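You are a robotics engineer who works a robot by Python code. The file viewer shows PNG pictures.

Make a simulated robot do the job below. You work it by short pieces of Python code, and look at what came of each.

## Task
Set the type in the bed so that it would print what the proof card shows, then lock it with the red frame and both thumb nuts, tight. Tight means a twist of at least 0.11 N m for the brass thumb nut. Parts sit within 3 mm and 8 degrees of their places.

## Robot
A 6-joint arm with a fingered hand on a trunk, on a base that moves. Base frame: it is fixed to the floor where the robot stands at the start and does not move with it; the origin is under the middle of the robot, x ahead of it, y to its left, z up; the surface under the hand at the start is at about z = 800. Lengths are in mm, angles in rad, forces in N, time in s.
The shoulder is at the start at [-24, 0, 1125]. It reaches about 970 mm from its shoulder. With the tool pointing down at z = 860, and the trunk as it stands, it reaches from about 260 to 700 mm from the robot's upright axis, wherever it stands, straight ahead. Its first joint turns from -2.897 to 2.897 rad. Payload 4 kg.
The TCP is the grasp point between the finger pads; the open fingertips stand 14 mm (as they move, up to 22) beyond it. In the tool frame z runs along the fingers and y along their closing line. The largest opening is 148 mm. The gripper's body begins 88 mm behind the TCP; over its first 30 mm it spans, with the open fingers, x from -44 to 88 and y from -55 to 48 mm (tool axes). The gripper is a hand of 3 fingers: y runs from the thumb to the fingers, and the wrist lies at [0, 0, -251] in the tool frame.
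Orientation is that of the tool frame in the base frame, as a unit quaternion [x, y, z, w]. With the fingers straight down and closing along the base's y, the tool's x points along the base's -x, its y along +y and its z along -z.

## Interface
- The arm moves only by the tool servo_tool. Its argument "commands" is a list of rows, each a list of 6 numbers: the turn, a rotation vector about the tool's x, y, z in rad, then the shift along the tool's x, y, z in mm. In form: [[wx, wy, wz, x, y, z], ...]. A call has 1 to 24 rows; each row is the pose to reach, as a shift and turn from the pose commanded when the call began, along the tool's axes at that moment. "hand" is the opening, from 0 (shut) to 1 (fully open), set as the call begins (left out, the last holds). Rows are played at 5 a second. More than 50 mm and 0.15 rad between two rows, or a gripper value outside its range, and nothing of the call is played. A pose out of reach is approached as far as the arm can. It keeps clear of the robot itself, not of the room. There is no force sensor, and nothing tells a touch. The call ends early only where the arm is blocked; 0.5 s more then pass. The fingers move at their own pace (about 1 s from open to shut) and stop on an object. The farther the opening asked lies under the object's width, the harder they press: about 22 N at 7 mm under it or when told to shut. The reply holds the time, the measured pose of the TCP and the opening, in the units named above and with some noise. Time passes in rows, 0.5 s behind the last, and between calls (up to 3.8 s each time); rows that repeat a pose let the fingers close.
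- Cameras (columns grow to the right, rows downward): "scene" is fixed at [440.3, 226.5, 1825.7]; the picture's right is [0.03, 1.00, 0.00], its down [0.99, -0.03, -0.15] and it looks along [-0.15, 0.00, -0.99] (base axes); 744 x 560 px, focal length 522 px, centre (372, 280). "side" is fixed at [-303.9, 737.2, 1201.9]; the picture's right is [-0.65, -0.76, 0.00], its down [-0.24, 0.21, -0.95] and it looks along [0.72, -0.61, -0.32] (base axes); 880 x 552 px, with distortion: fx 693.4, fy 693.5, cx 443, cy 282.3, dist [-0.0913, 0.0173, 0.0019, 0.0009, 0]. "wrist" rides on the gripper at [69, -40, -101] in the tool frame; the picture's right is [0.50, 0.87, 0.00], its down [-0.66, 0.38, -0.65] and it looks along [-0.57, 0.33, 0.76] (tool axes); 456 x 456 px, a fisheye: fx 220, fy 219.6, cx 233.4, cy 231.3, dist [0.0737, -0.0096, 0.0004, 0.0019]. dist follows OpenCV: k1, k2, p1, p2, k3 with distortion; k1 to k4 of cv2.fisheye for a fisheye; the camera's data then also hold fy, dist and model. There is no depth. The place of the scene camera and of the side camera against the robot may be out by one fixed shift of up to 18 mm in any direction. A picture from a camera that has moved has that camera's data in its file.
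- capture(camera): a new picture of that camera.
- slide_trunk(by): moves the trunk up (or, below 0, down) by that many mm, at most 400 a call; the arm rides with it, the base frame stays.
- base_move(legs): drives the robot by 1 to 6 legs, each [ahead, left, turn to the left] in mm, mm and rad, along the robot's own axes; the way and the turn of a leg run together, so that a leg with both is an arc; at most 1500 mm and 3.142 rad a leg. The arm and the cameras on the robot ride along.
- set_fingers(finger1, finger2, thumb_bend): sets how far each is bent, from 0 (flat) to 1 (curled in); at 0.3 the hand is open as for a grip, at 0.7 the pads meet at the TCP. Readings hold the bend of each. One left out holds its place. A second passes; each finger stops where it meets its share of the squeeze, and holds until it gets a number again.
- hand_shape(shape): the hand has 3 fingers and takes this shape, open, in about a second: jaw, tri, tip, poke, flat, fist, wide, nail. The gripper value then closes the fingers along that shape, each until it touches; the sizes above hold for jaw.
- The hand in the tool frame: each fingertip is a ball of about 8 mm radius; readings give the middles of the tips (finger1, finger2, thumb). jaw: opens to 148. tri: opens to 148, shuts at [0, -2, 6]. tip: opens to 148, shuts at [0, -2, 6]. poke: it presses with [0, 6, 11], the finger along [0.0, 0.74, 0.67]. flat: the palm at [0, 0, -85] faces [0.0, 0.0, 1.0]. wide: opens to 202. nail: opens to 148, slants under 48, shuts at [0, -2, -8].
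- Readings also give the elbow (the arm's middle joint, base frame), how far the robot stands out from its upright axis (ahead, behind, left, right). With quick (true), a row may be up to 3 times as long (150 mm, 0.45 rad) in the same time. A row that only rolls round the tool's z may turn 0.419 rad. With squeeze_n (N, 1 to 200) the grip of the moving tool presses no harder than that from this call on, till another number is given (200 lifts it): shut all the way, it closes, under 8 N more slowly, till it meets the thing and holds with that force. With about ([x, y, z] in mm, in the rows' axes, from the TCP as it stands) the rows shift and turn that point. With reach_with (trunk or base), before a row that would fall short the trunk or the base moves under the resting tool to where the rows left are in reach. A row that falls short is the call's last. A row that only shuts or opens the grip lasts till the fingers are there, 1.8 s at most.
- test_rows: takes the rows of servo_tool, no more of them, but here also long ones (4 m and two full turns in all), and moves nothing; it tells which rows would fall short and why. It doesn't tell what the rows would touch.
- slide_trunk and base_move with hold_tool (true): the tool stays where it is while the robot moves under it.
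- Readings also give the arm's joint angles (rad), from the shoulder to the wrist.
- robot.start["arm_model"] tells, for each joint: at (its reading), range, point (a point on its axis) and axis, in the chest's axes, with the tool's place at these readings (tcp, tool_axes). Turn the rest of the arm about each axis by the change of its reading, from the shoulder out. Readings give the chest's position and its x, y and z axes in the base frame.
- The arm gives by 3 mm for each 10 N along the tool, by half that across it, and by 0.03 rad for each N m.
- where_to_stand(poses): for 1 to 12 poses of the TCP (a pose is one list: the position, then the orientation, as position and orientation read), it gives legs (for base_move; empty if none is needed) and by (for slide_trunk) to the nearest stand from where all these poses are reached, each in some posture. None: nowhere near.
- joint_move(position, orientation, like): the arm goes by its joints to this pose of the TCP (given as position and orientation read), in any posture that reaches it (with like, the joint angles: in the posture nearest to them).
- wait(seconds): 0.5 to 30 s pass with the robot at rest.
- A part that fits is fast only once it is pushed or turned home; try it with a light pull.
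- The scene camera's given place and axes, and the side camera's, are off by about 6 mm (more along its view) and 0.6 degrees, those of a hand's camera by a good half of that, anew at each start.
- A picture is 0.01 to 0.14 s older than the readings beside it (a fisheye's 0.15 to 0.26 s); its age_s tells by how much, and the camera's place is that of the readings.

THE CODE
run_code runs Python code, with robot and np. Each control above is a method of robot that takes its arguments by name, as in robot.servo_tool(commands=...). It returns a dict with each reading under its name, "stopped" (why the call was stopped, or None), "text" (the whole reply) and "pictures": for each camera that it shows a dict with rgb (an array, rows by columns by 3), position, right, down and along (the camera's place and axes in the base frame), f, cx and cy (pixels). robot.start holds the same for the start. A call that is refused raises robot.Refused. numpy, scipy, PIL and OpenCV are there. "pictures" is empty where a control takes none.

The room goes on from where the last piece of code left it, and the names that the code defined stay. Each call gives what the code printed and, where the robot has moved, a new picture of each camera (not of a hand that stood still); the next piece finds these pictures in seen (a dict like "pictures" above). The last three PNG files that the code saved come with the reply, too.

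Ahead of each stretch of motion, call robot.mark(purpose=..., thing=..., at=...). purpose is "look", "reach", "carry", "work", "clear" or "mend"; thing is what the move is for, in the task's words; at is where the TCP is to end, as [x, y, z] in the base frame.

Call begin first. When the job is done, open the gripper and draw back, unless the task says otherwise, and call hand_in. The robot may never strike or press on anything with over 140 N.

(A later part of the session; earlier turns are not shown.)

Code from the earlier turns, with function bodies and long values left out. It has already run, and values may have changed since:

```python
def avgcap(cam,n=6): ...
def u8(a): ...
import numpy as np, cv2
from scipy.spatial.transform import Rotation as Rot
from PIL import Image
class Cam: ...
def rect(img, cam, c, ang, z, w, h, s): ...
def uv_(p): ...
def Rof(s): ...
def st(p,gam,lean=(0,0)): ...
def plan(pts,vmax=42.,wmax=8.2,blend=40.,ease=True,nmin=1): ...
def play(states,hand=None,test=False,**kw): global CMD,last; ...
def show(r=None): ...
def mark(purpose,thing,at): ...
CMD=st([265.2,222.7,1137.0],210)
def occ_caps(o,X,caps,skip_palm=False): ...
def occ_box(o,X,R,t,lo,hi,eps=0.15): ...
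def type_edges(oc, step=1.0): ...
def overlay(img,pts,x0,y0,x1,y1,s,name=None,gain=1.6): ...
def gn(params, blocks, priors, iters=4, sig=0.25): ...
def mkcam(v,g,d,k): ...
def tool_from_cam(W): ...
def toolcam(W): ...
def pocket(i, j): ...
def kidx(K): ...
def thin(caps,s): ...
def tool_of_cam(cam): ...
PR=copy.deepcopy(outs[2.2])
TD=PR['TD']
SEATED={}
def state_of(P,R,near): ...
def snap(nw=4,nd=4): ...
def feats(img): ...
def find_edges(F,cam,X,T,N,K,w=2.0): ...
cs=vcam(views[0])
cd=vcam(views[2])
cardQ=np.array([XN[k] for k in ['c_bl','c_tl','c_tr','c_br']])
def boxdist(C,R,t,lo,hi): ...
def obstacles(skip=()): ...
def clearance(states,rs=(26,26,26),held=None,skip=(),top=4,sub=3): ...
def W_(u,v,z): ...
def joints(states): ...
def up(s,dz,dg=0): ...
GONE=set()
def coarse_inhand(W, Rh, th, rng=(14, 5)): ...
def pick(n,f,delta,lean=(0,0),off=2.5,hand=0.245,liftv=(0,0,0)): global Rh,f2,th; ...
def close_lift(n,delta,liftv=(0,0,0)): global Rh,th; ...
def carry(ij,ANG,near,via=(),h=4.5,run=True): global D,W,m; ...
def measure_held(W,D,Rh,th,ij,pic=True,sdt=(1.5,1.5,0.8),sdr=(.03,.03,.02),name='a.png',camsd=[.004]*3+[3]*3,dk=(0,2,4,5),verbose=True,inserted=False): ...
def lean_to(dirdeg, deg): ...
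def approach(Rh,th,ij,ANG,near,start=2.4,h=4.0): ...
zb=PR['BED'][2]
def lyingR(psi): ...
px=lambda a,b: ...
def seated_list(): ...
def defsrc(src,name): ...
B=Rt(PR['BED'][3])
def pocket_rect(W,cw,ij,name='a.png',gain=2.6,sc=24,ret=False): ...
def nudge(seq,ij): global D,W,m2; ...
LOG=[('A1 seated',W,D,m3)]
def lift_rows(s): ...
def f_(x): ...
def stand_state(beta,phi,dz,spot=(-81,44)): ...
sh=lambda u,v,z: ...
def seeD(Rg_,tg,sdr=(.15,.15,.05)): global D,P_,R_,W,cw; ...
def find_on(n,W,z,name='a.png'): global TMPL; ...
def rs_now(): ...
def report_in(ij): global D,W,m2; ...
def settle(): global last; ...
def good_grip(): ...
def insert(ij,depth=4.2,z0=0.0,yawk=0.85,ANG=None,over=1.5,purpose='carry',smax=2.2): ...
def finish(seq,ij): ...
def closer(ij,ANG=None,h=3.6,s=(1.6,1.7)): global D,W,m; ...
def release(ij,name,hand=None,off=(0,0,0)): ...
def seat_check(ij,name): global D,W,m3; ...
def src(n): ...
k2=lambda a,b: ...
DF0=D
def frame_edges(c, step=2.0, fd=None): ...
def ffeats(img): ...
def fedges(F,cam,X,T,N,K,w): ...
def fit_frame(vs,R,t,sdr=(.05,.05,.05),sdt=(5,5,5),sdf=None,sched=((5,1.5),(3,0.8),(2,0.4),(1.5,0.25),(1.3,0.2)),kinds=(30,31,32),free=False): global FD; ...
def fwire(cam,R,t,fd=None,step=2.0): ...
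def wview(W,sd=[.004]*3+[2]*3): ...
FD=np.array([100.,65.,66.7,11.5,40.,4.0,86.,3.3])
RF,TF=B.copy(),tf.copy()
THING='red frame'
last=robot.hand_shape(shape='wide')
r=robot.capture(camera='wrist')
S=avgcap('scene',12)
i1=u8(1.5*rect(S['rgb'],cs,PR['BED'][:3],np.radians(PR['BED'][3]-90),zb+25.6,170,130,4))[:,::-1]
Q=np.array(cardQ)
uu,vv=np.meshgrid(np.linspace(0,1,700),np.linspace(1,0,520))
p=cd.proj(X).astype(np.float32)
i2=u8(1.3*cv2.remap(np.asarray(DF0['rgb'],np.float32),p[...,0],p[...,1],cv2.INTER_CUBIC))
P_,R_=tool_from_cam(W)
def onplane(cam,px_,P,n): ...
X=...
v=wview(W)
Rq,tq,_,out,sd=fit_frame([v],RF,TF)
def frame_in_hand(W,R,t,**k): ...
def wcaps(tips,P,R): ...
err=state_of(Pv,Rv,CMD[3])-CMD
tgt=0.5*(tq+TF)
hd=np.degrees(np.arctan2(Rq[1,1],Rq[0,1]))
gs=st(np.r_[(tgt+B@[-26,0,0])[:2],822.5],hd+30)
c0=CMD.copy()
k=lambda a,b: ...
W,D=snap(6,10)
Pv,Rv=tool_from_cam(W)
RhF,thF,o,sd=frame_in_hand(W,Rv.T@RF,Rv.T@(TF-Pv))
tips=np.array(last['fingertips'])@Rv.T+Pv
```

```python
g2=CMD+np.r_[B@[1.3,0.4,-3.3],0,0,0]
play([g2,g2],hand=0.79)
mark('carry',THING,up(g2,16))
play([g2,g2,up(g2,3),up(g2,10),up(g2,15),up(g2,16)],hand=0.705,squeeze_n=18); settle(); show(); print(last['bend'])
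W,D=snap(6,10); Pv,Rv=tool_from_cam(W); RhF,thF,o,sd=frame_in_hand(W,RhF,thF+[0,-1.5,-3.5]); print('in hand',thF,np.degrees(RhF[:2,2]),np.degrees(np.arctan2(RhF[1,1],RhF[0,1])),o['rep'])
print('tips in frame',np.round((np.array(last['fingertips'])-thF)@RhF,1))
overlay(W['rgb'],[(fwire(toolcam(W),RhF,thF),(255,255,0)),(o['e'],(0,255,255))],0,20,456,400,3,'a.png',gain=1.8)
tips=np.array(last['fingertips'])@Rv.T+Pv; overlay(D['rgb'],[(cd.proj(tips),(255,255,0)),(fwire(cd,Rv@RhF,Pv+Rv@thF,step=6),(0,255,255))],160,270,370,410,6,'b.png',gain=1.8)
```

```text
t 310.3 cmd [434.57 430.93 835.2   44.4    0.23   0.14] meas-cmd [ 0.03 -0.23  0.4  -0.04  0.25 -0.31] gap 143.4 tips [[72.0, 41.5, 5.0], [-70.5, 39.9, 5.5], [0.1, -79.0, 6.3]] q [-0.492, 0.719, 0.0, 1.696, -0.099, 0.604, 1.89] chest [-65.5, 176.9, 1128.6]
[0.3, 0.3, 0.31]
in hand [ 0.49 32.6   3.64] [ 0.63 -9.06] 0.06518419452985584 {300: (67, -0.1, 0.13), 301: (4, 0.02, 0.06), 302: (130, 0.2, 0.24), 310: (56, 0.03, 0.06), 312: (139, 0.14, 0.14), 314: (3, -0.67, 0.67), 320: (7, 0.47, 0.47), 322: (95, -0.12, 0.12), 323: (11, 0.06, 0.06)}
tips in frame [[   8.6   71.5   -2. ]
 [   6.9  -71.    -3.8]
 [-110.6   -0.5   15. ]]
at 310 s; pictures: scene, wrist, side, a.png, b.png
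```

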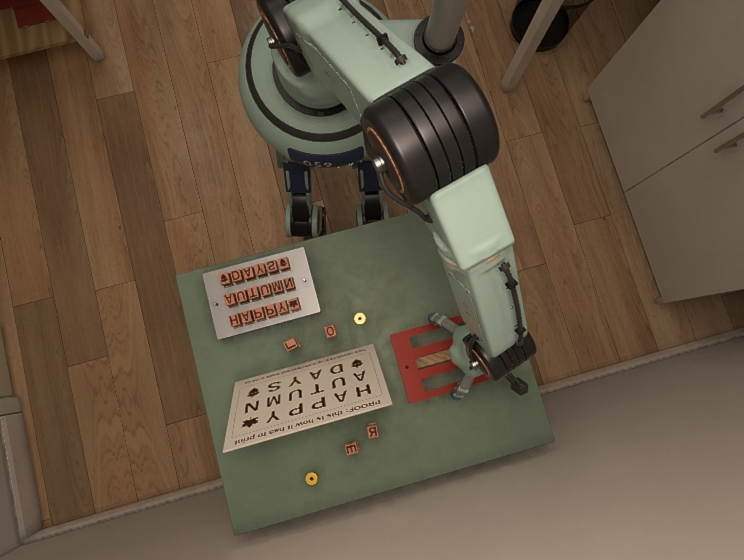

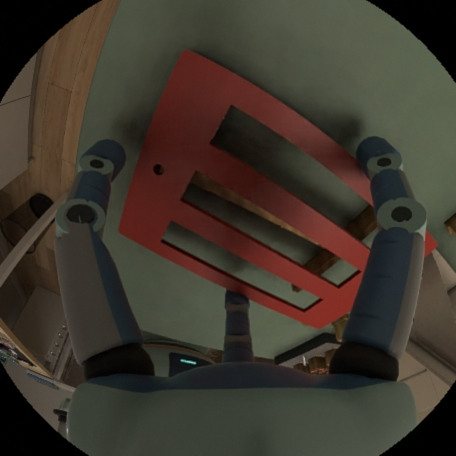

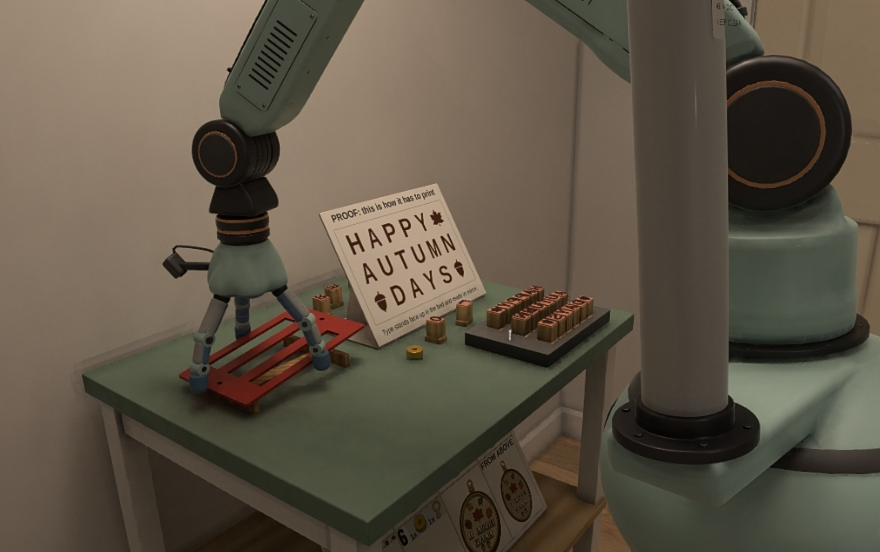

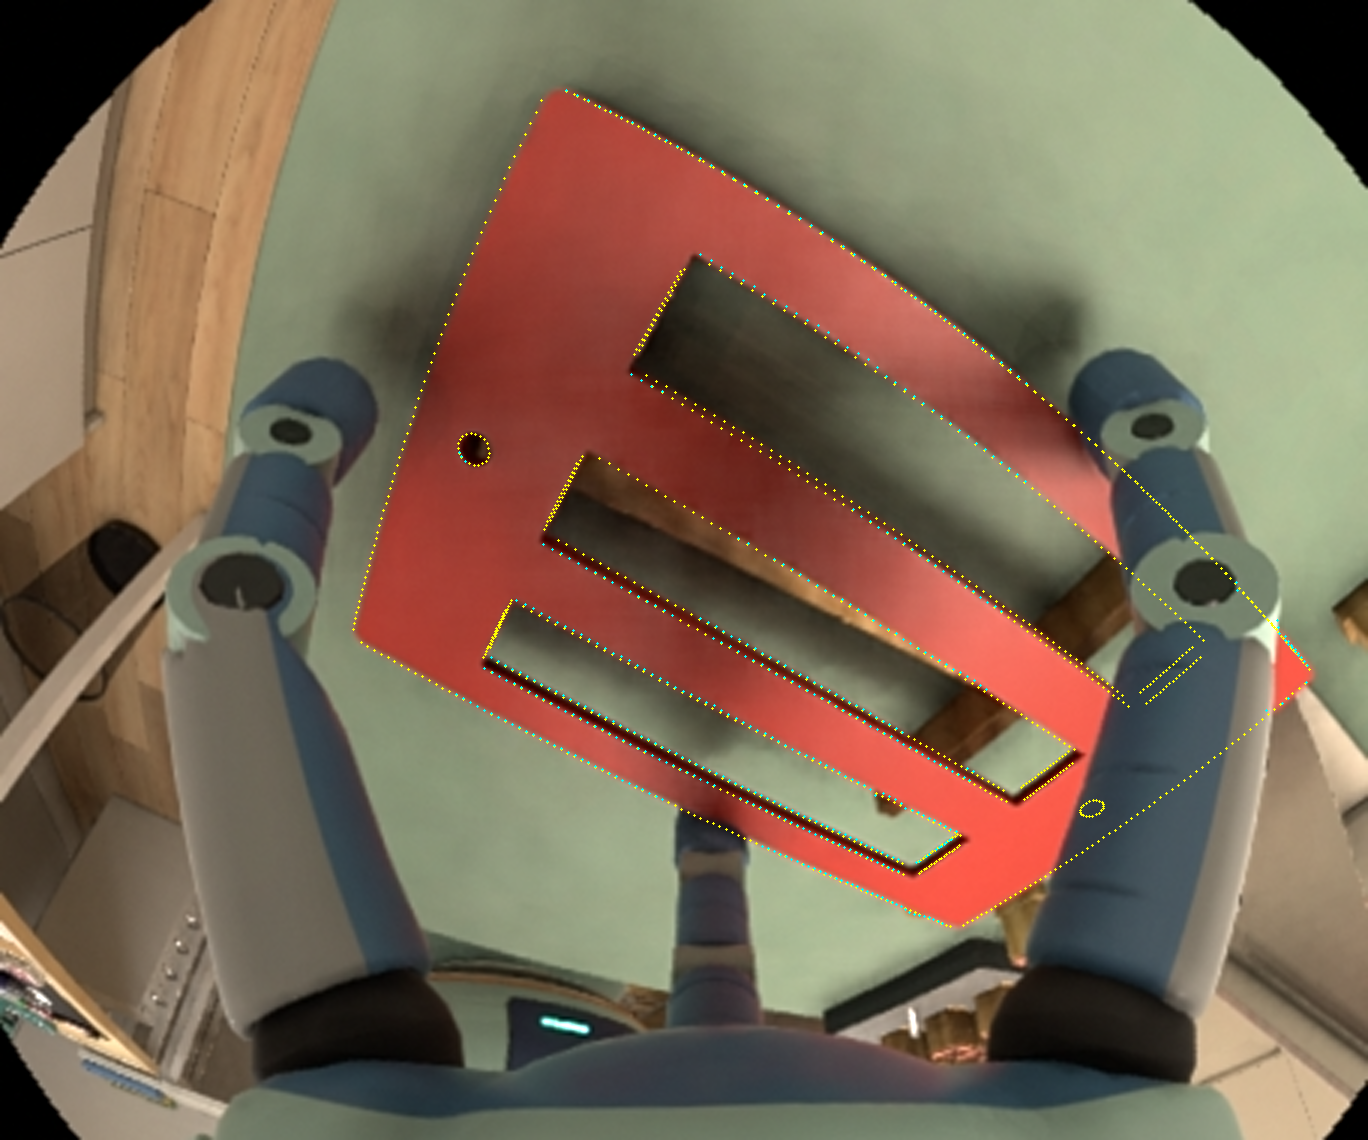

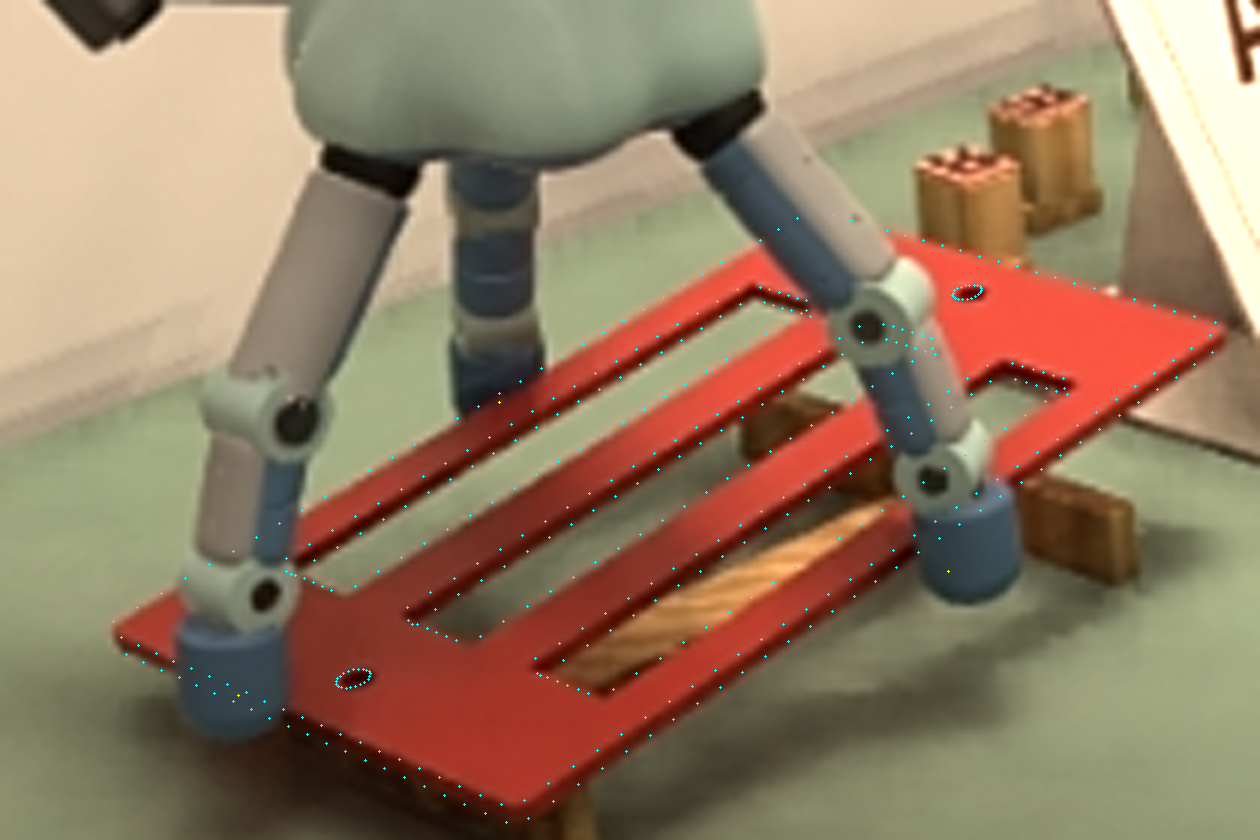

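```python
for l in LOG[-4:]:
    if len(l)==2: print(l[1]['clock'],l[1]['fingertips'],l[1]['finger_gap'],l[1]['bend'])
mark('mend',THING,g2); g3=up(g2,0.3)
play([up(g3,9),up(g3,3),up(g3,0.5),g3])
play([g3,g3],hand=0.635,squeeze_n=18); settle(); show()
def fcheck(guess=None,name='a.png',pic=True):
    global W,D,RhF,thF,Pv,Rv
    W,D=snap(6,8); Pv,Rv=tool_from_cam(W); R0,t0=guess or (RhF,thF)
    RhF,thF,o,sd=frame_in_hand(W,R0,t0); print('in hand',thF,'tilt',np.degrees(RhF[:2,2]),'yaw',round(np.degrees(np.arctan2(RhF[1,1],RhF[0,1])),2),o['rep'])
    print('tips in frame',np.round((np.array(last['fingertips'])-thF)@RhF,1).tolist(),'world',uv_(Pv+Rv@thF),(Pv+Rv@thF)[2])
    if pic:
        i1=overlay(W['rgb'],[(fwire(toolcam(W),RhF,thF,step=4),(255,255,0))],0,20,456,380,2,gain=1.8); c=cd.proj(Pv+Rv@thF).astype(int)
        i2=overlay(D['rgb'],[(fwire(cd,Rv@RhF,Pv+Rv@thF,step=8),(0,255,255))],c[0]-105,c[1]-110,c[0]+105,c[1]+70,4,gain=1.8); Image.fromarray(np.hstack([i1,i2])).save(name)
Rv=Rof(CMD); fcheck((Rv.T@RF,np.array([0.5,33,1.5])))
```

```text
303.7 [[21.5, 12.9, 6.3], [-21.7, 12.2, 6.2], [-0.2, -25.1, 5.6]] 34.0 [0.61, 0.61, 0.6]
306.3 [[78.7, 46.7, -0.3], [-79.1, 46.4, 0.2], [0.0, -93.3, -0.1]] 168.2 [0.22, 0.22, 0.16]
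307.7 [[72.6, 41.6, 4.2], [-73.7, 42.4, 3.8], [0.4, -85.2, 3.3]] 155.2 [0.29, 0.28, 0.24]
309.8 [[72.0, 41.5, 5.0], [-71.9, 41.3, 5.7], [0.1, -79.0, 6.3]] 144.7 [0.29, 0.3, 0.31]
t 313.4 cmd [434.57 430.93 819.5   44.4    0.23   0.14] meas-cmd [-0.37  1.47  2.5  -0.04  0.25 -0.31] gap 138.8 tips [[69.0, 37.2, 6.2], [-71.3, 37.0, 6.1], [-0.4, -67.1, 9.0]] q [-0.49, 0.749, 0.0, 1.689, -0.099, 0.583, 1.89] chest [-65.7, 176.9, 1128.6]
in hand [-0.46 37.68  2.83] tilt [ 0.2  -0.52] yaw 0.18 {300: (69, -0.06, 0.09), 301: (21, 1.16, 1.16), 302: (113, 0.58, 0.58), 303: (27, 0.45, 0.45), 310: (48, -0.01, 0.06), 312: (138, 0.11, 0.12), 313: (17, 0.06, 0.06), 314: (10, 0.21, 0.21), 320: (4, 0.27, 0.37), 322: (51, -0.11, 0.11), 323: (17, -0.03, 0.06)}
tips in frame [[-0.7, 69.5, -3.1], [-0.5, -70.8, -3.5], [-104.8, -0.3, -5.2]] world [-275.65  526.27] 818.383538307951
at 313 s; pictures: scene, wrist, side, a.png
```

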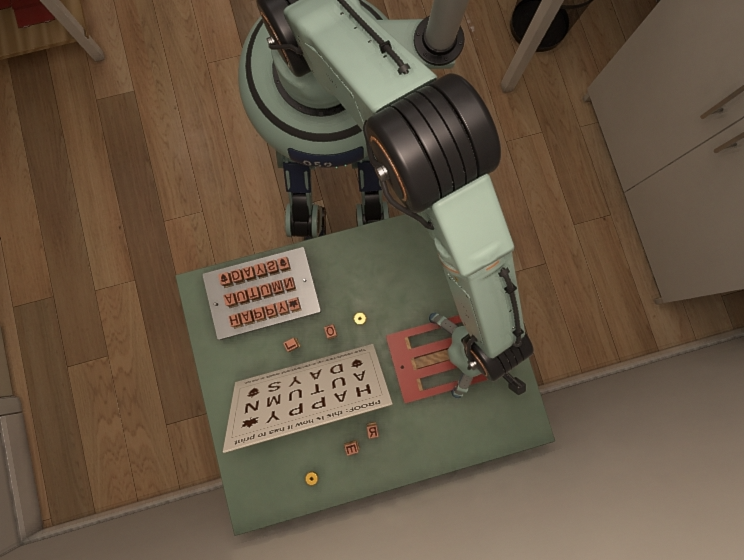

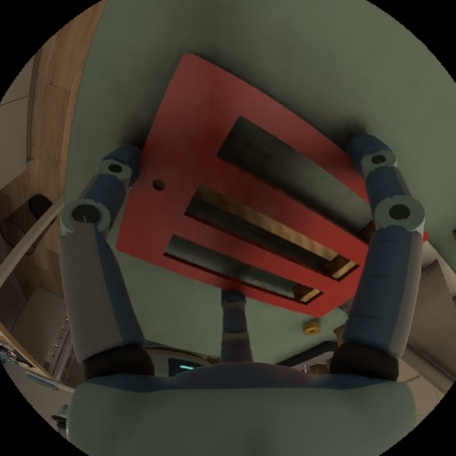

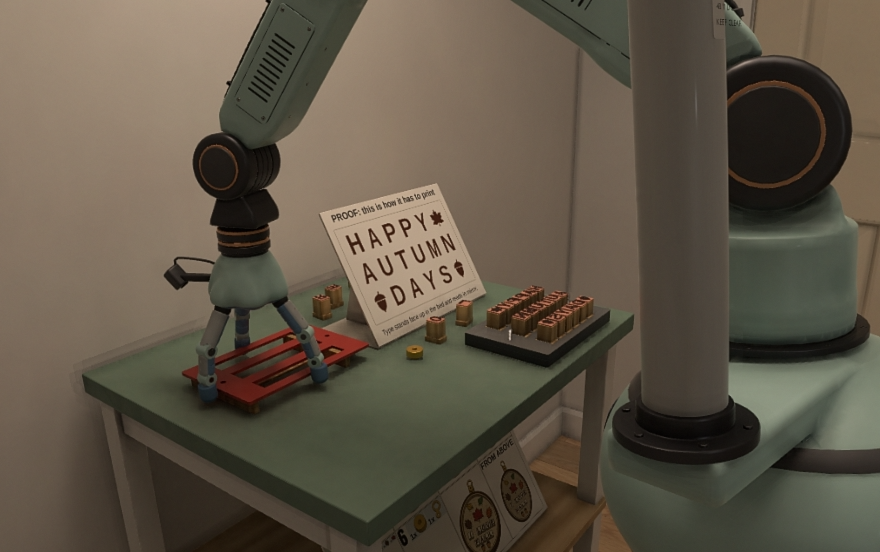

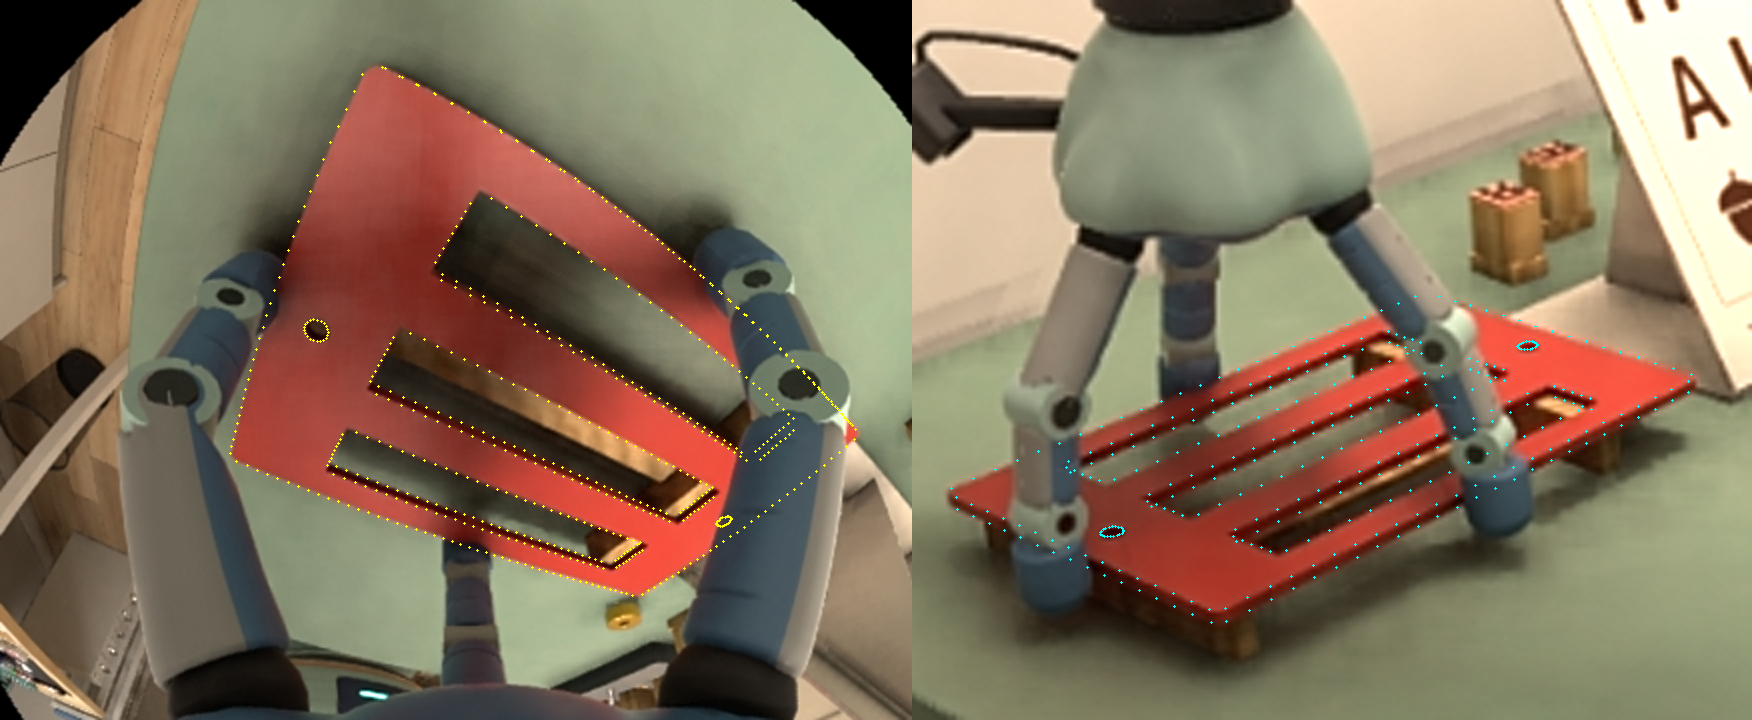

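```python
mark('carry',THING,up(g3,20))
play([up(g3,4),up(g3,11),up(g3,18),up(g3,20)]); settle(); show(); fcheck()
```

```text
t 315.1 cmd [434.57 430.93 839.5   44.4    0.23   0.14] meas-cmd [ 0.63 -0.43  1.8  -0.04  0.25 -0.31] gap 138.8 tips [[69.5, 37.9, 5.5], [-69.9, 38.9, 5.5], [0.6, -67.1, 8.8]] q [-0.492, 0.71, 0.0, 1.695, -0.098, 0.613, 1.888] chest [-65.5, 176.9, 1128.6]
in hand [-0.04 38.87  2.95] tilt [ 0.35 -0.62] yaw 0.06 {300: (70, -0.01, 0.06), 301: (24, 0.5, 0.55), 302: (135, 0.04, 0.16), 303: (41, 0.24, 0.24), 310: (46, -0.03, 0.09), 312: (132, 0.13, 0.14), 313: (17, 0.17, 0.17), 314: (10, 0.36, 0.36), 322: (111, -0.11, 0.12), 323: (17, -0.14, 0.15)}
tips in frame [[-1.1, 69.6, -2.1], [0.1, -69.8, -3.0], [-106.0, 0.6, -4.7]] world [-274.85  526.92] 837.5239645730591
at 315 s; pictures: scene, wrist, side, a.png
```

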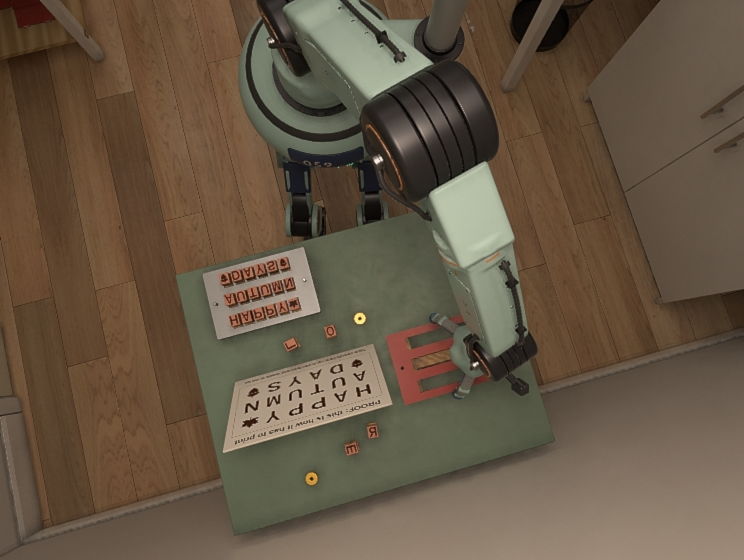

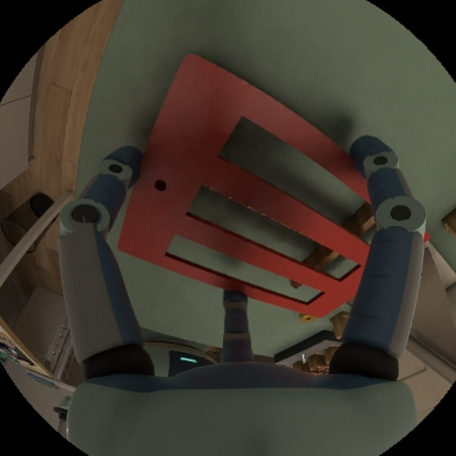

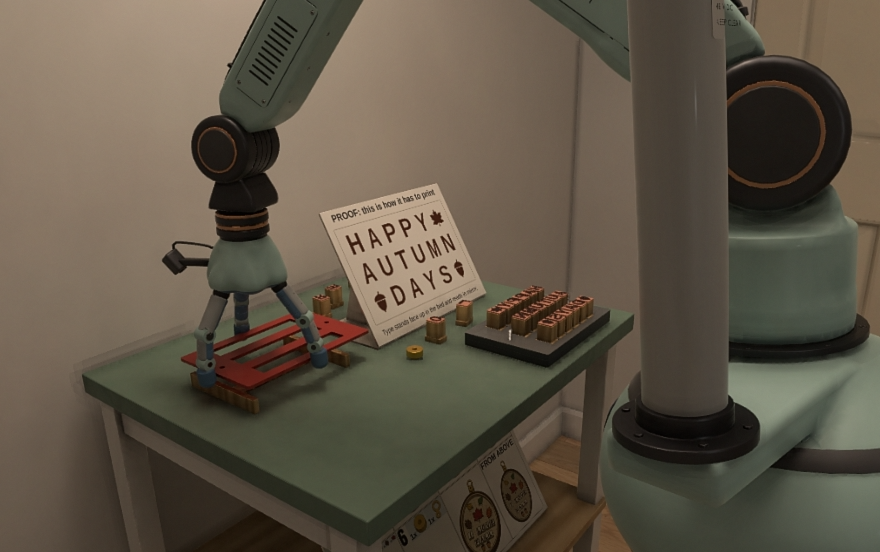

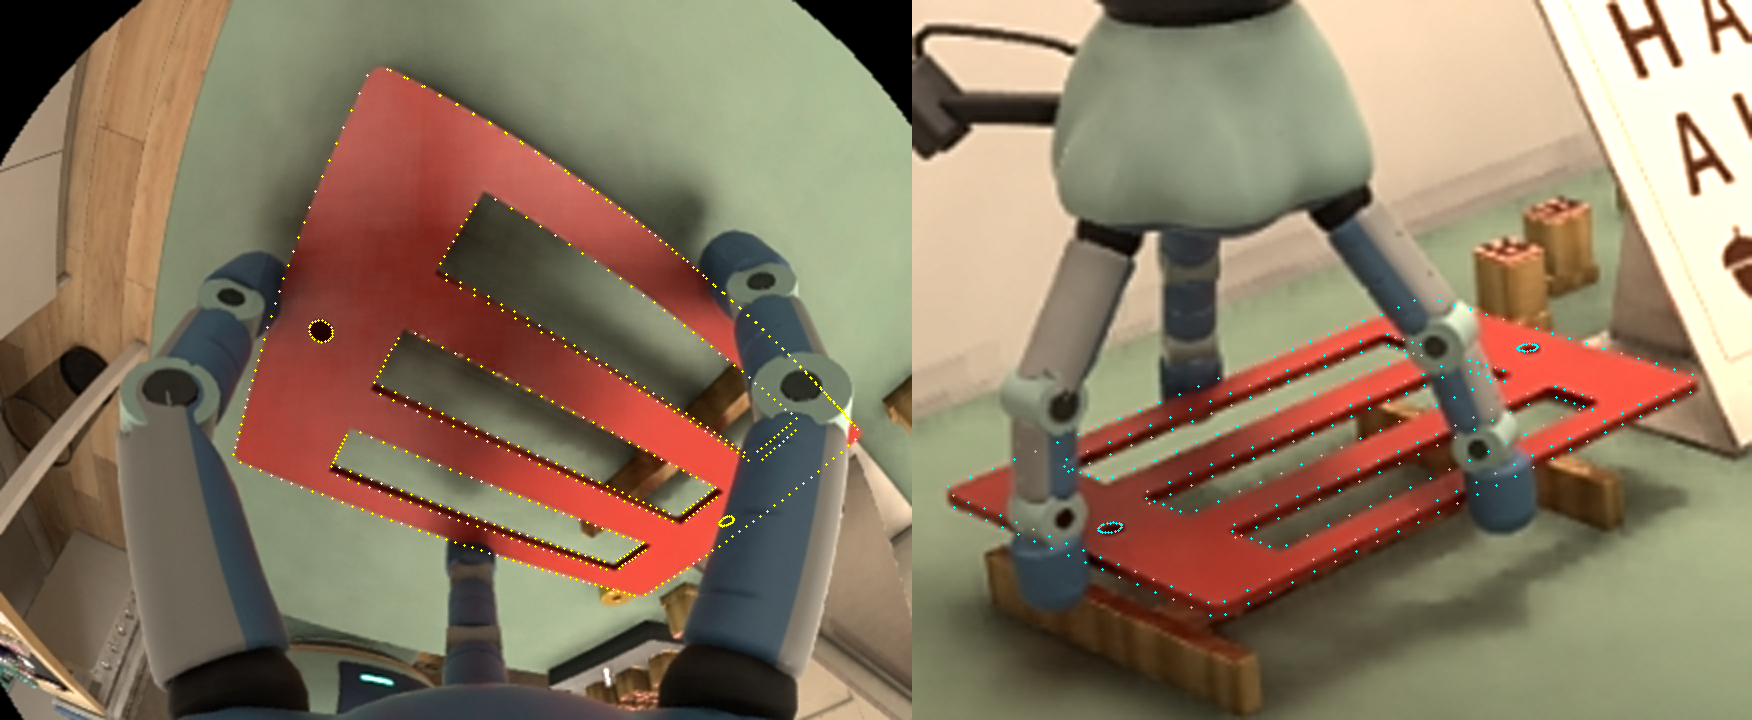

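```python
GONE.add('frame') if isinstance(GONE,set) else GONE.append('frame')
ZTOP=25.6
def frame_state(off,ang=(0,0,0),near=44):
    Rw=B@Rot.from_rotvec(np.radians(ang)).as_matrix(); tw=PR['BED'][:3]+B@np.array(off,float); R=Rw@RhF.T
    return state_of(tw-R@thF,R,near)
def fs_at(u,v,z): return frame_state(B.T@(W_(u,v,z)-PR['BED'][:3]))
end=frame_state([0,0,ZTOP+7])
pts=[CMD,fs_at(-274,470,858),fs_at(-262,372,866),fs_at(-150,326,868),frame_state([-14,0,ZTOP+19]),up(end,3)]
path=np.vstack([plan(pts,vmax=34,blend=60),[up(end,0.6),end]])
def frame_clear(states,top=4,skip=()):
    O=obstacles(skip); gx,gy=np.meshgrid(np.linspace(-100,100,41),np.linspace(-65,65,27)); Q=np.c_[gx.ravel(),gy.ravel(),np.zeros(gx.size)]@RhF.T+thF; best={}
    for k,s in enumerate(states):
        C=Q@Rof(s).T+s[:3]
        for n,(R,t,lo,hi) in O.items():
            d=boxdist(C,R,t,lo,hi).min()
            if n not in best or d<best[n][0]: best[n]=(round(float(d),1),k)
    return sorted(best.items(),key=lambda x:x[1][0])[:top]
print(len(path),joints(path)); print(frame_clear(path,3,skip=[str(k) for k in SEATED]),frame_clear(path[:-2],2)); print(clearance(path,(80,80,67),top=5)); print(np.round(np.diff(path,axis=0)[:,:3]@B,0).tolist())
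```

```text
17 j4 1.75..2.45 j5 -0.17..0.17 j6 0.24..0.60 j7 0.90..2.00 err 0.0
[('stud1', (17.1, 16)), ('stud-1', (17.1, 16)), ('card', (19.1, 2))] [('(0, 0)', (9.6, 14)), ('(1, 0)', (9.6, 14))]
[('(2, 2)', (11.1, 16.0, 19)), ('(2, 3)', (11.3, 16.0, 19)), ('(0, 2)', (11.3, 16.0, 0)), ('(0, 3)', (11.6, 16.0, 0)), ('(2, 4)', (14.8, 12.3, 19))]
[[0.0, -31.0, 11.0], [2.0, -32.0, 6.0], [4.0, -32.0, 3.0], [12.0, -30.0, 2.0], [23.0, -23.0, 2.0], [29.0, -15.0, 1.0], [31.0, -11.0, 0.0], [32.0, -8.0, 0.0], [33.0, -5.0, -0.0], [33.0, -2.0, -0.0], [33.0, -2.0, -1.0], [33.0, -2.0, -1.0], [26.0, -1.0, -3.0], [12.0, -0.0, -6.0], [0.0, 0.0, -2.0], [0.0, 0.0, -1.0]]
at 315 s; pictures: none, as the robot has not moved
```

```python
mark('carry',THING,frame_state([0,0,0.5])); play(path); settle(); show(); fcheck(); print((Pv+Rv@thF-PR['BED'][:3])@B)
W,D=snap(10,12); S=avgcap('scene',8)
overlay(W['rgb'],[],40,30,456,330,3,'b.png',gain=1.8)
```

```text
t 319.4 cmd [306.33  86.26 856.9   44.13   0.69  -0.18] meas-cmd [-2.23 -0.16 -0.3  -0.46  0.07 -0.3 ] gap 138.8 tips [[69.5, 37.9, 5.5], [-70.3, 37.6, 6.4], [0.6, -67.1, 8.2]] q [0.271, 0.4, 0.0, 2.339, 0.185, 0.276, 0.881] chest [-65.5, 176.8, 1128.6]
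in hand [ 0.   38.99  3.08] tilt [ 0.33 -0.23] yaw 0.09 {300: (70, 0.01, 0.07), 301: (26, 0.42, 0.42), 302: (84, 0.31, 0.34), 303: (43, 0.33, 0.33), 304: (11, 0.16, 0.22), 310: (47, -1.62, 1.62), 312: (138, 0.18, 0.18), 313: (17, 0.08, 0.08), 314: (10, 0.34, 0.34), 320: (38, 0.09, 0.11), 322: (71, -0.1, 0.1), 323: (17, -0.21, 0.21)}
tips in frame [[-1.2, 69.5, -2.0], [-1.3, -70.3, -3.7], [-106.1, 0.5, -4.7]] world [ 28.45 317.76] 853.3676850350633
[-1.18 -0.36 32.43]
at 319 s; pictures: scene, wrist, side, a.png, b.png
```

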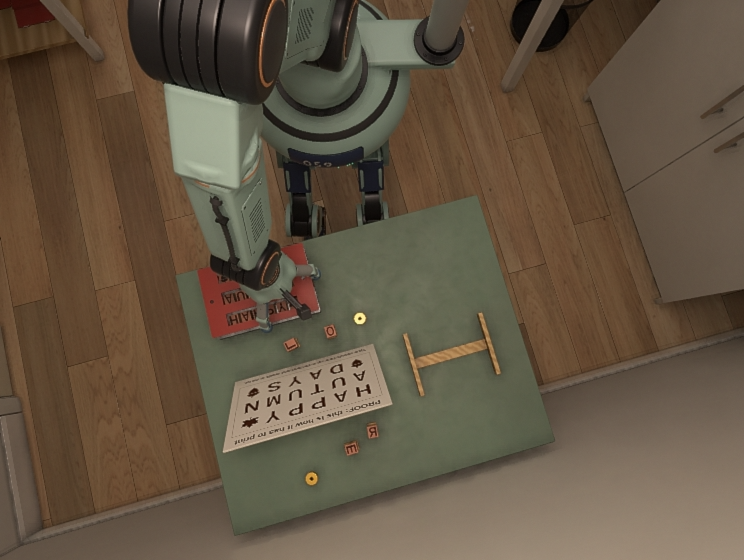

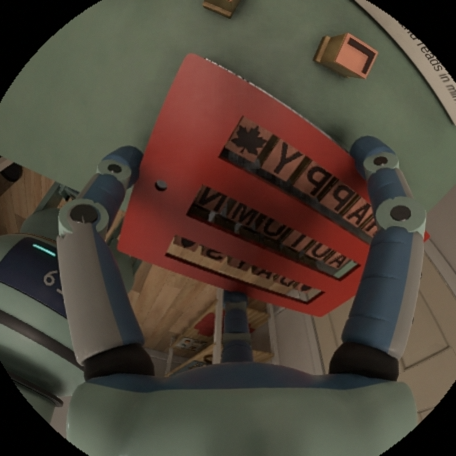

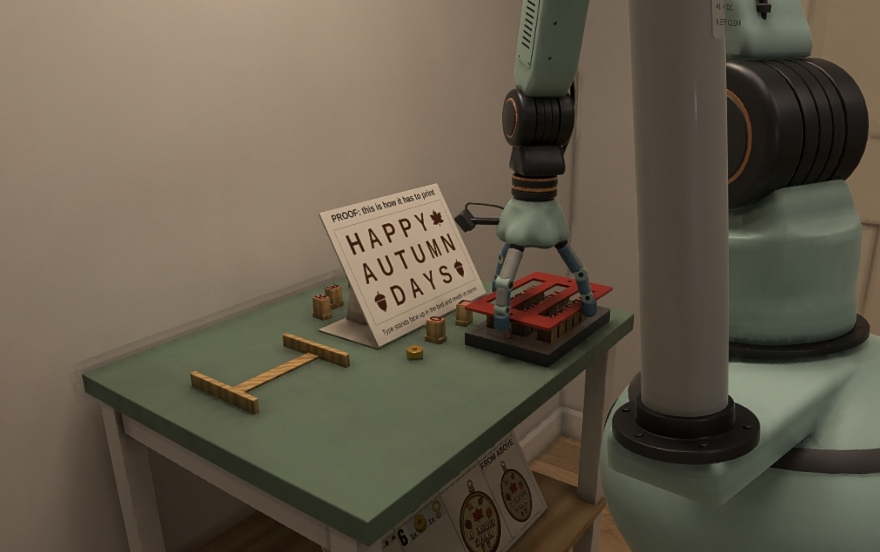

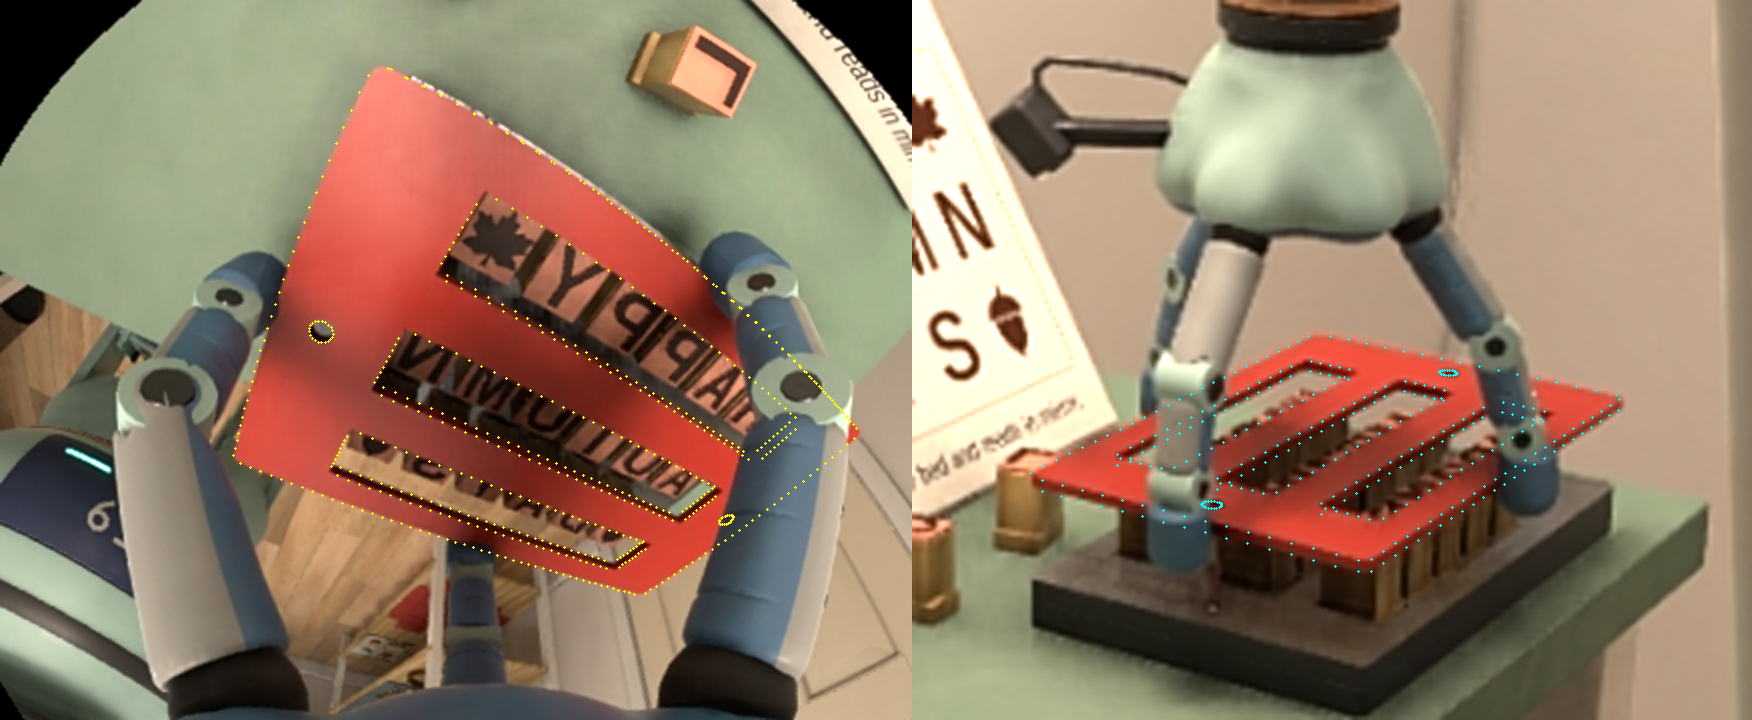

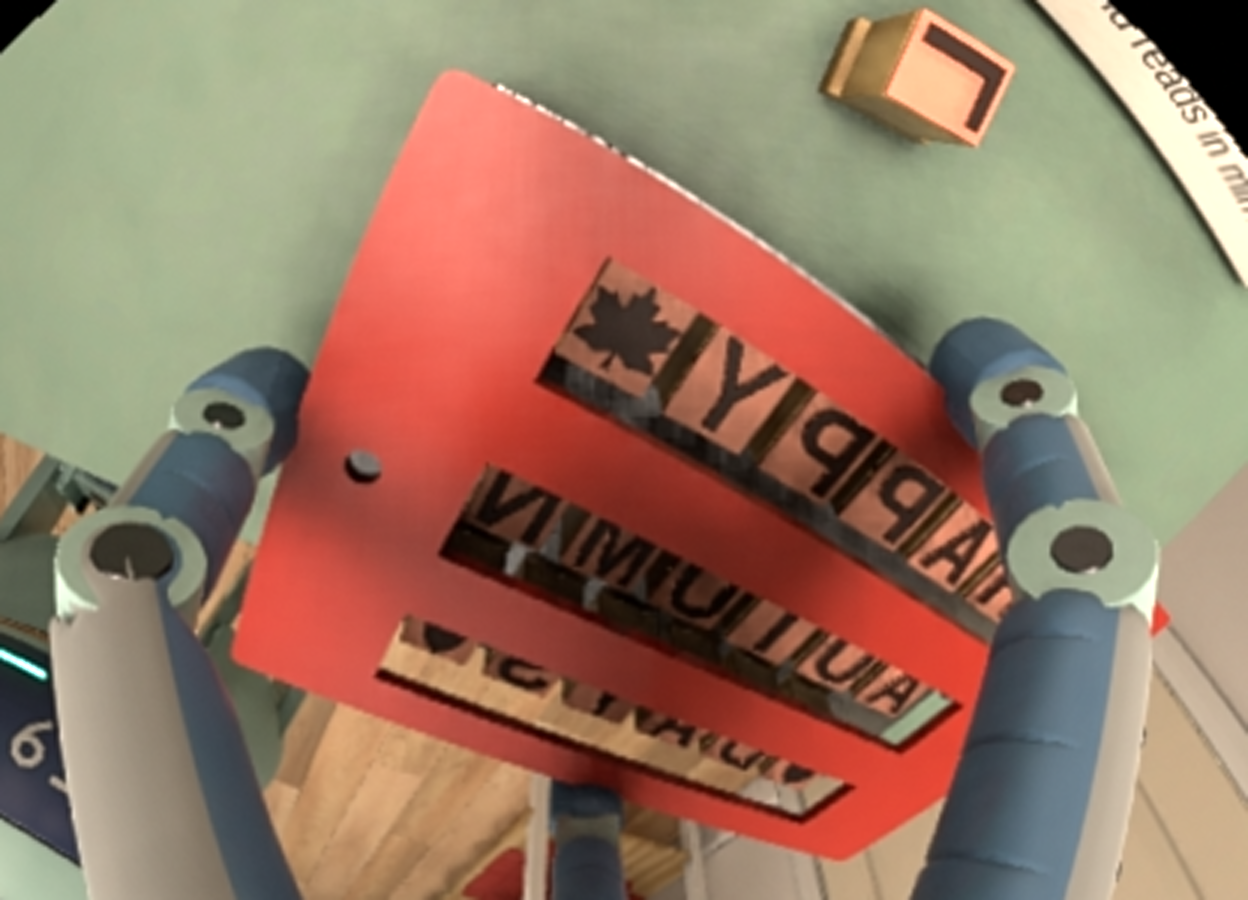

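```python
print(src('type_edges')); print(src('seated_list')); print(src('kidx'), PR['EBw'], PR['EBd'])
code='''
def occ_frame(o,X,R,t,mg=0.8):
    o=(o-t)@R; Y=(X-t)@R; d=Y-o; hid=np.zeros(len(X),bool)
    for z in(0,FD[5]):
        k=(z-o[2])/d[:,2]; q=o+d*k[:,None]; ins=(np.abs(q[:,0])<FD[0]+mg)&(np.abs(q[:,1])<FD[1]+mg)
        row=np.clip(np.round(q[:,1]/FD[4]),-1,1); win=(np.abs(q[:,0])<FD[2]-mg)&(np.abs(q[:,1]-row*FD[4])<FD[3]-mg)
        hid|=ins&~win&(k<1)
        if z==0: r0=row
        else: hid|=ins&(row!=r0)&(k<1)
    return hid
def fmask(cam,X,K,ID): return ~((ID==0)&(K>30)&(np.abs((cam.t-X)@B[:,1])<25))
TOFF={}
def relfit(W,D,S,R0,t0,useD=1.0,useS=1.0,pic=True,sdty=0.4,name='a.png',verbose=True):
    cam0=mkcam(dict(c0=Cam(W),g='w'),PR['Gw'],np.zeros(6),PR['Kw']); P,R=tool_of_cam(cam0); F=feats(W['rgb']); FF=ffeats(W['rgb']); keys=sorted(SEATED)
    def ps(x): return R0@Rot.from_rotvec(x[:3]).as_matrix(),t0+R0@x[3:]
    p={'x':np.zeros(6),'c':np.zeros(6),'t':np.concatenate([TOFF.get(k,np.zeros(2)) for k in keys]),'z':np.zeros(1)}
    pri=[('x',0,[.02]*3+[3]*3),('c',0,[.006]*3+[2.5]*3),('t',0,sdty),('z',0,0.15)]
    base=np.array([pocket(*k)-[0,0,7.4] for k in keys]); oth=[(ffeats(V['rgb']),c_,u,kk) for V,c_,u,kk in((D,cd,useD,(30,31,32)),(S,cs,useS,(30,31))) if V is not None and u>0]
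    for w,sig in ((3.5,1.2),(2.5,0.6),(1.8,0.35),(1.4,0.22),(1.3,0.2)):
        Q,s=ps(p['x']); cam=cam0.mod(p['c']); P2,R2=tool_of_cam(cam); caps=wcaps(W['rd']['fingertips'],P2,R2); bl=[]; out=[]
        for i,(FX,c_,u,kk) in enumerate([(FF,cam,1,(30,31,32))]+oth):
            A,T,N,K,ID=frame_edges((c_.t-s)@Q); M=A@FD; X=M@Q.T+s; m=np.isin(K,kk)&~occ_caps(c_.t,X,caps)&fmask(c_,X,K,ID)
            if i>0: m&=(ID<2)|(K==31)
            if c_ is cs: m&=(ID<2)&(((X-PR['BED'][:3])@B)[:,0]>35)|((ID<2)&(((X-PR['BED'][:3])@B)[:,0]<-70))
            h=ZTOP-(s[2]-zb)
            if h>0:
                for k_ in range(len(keys)): m&=~occ_box(c_.t,X,B,base[k_],[-9.6,-11.2,0],[9.6,11.2,33.8],0)
                m&=~((K==32)&(ID>=2))
            M,T,N,K,ID,X=M[m],T[m],N[m],K[m],ID[m],X[m]; e,nn,pk,ok=fedges(FX,c_,X,T@Q.T,N@Q.T,K,w if i==0 else min(w,2.0)); M,e,nn,K,ID=M[ok],e[ok],nn[ok],K[ok],ID[ok]
            def fn(x,c,M=M,e=e,nn=nn,i=i,c_=c_):
                Q,s=ps(x); return (((cam0.mod(c) if i==0 else c_).proj(M@Q.T+s)-e)*nn).sum(1)
            bl.append((['x','c'],fn,0.1*u)); out.append(dict(e=e,fn=fn,K=K,ID=ID))
        XS=[];TS=[];NS=[];KS=[];IS=[]; to=p['t'].reshape(-1,2)
        for k_ in range(len(keys)):
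            A,T,N,K=type_edges((cam.t-base[k_])@B,0.8); m=K<=1; XS.append((A@TD)[m]@B.T+base[k_]); TS.append(T[m]@B.T); NS.append(N[m]@B.T); KS.append(K[m]); IS.append(np.full(m.sum(),k_))
        X,T,N,K,I=map(np.concatenate,(XS,TS,NS,KS,IS)); Xo=X+to[I]@B[:,:2].T; m=~occ_frame(cam.t,Xo,Q,s,1.3)&~occ_caps(cam.t,Xo,caps)
        X,Xo,T,N,K,I=X[m],Xo[m],T[m],N[m],K[m],I[m]; e,nn,pk,ok=find_edges(F,cam,Xo,T,N,K,min(w,2.5)); X,T,N,K,I,e,nn=X[ok],T[ok],N[ok],K[ok],I[ok],e[ok],nn[ok]; b=PR['EBw'][kidx(K)]
        def ft(c,t,z,X=X,I=I,e=e,nn=nn,b=b): return ((cam0.mod(c).proj(X+t.reshape(-1,2)[I]@B[:,:2].T+[0,0,z[0]])-e)*nn).sum(1)+b
        bl.append((['c','t','z'],ft,0.08)); sd=gn(p,bl,pri,3,sig)
    Q,s=ps(p['x']); cam=cam0.mod(p['c']); P2,R2=tool_of_cam(cam); off=(s-PR['BED'][:3])@B; ang=np.degrees(Rot.from_matrix(B.T@Q).as_rotvec()); rt=ft(p['c'],p['t'],p['z'])
    if verbose:
        print('frame off',off,'ang',ang,'sd',sd['x'][3:],np.degrees(sd['x'][:3]),'| vis-cmd',state_of(P2,R2,CMD[3])-CMD)
        print('  res',[(len(o['e']),round(float(np.median(np.abs(o['fn'](p['x'],p['c'])))),2)) for o in out],'types',len(rt),round(float(np.median(np.abs(rt))),2),'in hand',R2.T@(s-P2))
    if pic:
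        i1=overlay(W['rgb'],[(out[0]['e'],(255,255,0)),(e,(0,255,255))],140,90,390,310,5,gain=2.0); Image.fromarray(i1).save(name)
    return dict(Rw=Q,tw=s,off=off,ang=ang,cam=cam,P=P2,R=R2,cmd=CMD.copy(),to=dict(zip(keys,p['t'].reshape(-1,2))),sdt=sd['t'].reshape(-1,2),out=out)
'''
open('lib10.py','w').write(code); exec(code)
Pv,Rv=tool_from_cam(W)
for uD,uS in ((0,0),(1,0),(1,1),(10,10)):
    mf=relfit(W,D,S,Rv@RhF,Pv+Rv@thF,uD,uS,pic=(uD==1 and uS==1))
    print(np.round(np.array([mf['to'][k] for k in sorted(SEATED)]).T.reshape(2,3,6),1).tolist())
```

```text
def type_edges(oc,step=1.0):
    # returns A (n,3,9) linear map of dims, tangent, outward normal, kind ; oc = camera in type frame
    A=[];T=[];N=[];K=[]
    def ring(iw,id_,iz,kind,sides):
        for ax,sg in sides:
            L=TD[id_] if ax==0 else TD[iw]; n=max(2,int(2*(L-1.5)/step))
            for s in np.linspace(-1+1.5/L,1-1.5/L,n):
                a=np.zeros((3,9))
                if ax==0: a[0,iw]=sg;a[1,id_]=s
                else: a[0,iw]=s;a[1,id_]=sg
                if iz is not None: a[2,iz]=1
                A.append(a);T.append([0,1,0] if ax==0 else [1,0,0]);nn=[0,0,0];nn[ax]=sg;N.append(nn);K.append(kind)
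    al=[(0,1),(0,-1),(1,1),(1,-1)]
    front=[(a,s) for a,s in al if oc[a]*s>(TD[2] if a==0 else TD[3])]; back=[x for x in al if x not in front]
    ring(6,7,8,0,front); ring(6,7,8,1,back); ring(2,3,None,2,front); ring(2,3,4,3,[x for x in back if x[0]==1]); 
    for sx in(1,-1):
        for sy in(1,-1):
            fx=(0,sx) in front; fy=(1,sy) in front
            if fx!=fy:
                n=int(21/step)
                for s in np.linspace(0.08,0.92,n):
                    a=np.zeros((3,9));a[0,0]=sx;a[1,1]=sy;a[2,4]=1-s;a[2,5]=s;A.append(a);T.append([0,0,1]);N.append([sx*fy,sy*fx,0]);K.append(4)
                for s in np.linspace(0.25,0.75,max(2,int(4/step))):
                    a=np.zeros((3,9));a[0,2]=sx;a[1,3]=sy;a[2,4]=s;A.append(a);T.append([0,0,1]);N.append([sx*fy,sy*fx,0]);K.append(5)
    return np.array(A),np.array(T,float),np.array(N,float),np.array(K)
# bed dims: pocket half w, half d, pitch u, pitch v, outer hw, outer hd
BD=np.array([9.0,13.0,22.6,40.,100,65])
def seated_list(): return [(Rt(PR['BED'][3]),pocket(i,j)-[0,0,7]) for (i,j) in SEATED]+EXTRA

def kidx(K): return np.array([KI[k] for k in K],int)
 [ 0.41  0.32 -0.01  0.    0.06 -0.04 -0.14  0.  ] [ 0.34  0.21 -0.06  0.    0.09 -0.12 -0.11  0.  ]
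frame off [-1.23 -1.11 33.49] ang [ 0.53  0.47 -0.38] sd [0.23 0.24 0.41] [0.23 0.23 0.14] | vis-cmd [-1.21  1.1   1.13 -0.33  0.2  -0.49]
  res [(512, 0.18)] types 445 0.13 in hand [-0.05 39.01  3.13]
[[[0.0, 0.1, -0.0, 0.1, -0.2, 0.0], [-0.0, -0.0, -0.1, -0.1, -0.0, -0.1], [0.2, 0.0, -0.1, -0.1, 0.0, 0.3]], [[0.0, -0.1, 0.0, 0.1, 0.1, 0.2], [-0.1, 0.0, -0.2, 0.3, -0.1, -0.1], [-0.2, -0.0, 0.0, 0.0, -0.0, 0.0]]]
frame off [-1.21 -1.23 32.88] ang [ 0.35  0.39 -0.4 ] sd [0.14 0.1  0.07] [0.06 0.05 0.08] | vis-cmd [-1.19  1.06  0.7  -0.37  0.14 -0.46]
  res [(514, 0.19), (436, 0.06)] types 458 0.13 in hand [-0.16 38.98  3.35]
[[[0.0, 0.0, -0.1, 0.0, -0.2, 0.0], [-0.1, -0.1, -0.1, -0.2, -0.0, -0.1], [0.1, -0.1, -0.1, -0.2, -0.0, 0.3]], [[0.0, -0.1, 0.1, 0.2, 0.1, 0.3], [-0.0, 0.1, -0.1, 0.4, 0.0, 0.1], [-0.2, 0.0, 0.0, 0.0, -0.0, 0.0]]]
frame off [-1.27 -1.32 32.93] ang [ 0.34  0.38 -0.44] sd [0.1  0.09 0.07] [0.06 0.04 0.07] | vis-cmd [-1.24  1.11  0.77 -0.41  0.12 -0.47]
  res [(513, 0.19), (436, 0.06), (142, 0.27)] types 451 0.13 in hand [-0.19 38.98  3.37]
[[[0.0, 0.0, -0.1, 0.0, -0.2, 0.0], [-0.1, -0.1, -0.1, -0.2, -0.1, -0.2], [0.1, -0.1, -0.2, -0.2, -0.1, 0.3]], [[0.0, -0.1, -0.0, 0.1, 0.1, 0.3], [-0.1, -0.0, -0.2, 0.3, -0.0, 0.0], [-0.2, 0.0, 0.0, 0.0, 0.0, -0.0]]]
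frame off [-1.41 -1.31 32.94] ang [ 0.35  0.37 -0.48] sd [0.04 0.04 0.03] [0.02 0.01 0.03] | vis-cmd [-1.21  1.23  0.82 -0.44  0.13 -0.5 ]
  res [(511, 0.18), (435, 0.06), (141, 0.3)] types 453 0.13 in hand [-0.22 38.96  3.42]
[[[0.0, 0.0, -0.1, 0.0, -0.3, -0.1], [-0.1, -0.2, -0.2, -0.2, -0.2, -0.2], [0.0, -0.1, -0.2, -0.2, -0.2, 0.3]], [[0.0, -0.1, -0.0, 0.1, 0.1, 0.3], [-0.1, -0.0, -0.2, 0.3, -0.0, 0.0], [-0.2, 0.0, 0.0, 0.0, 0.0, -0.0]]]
at 319 s; pictures: a.png
```

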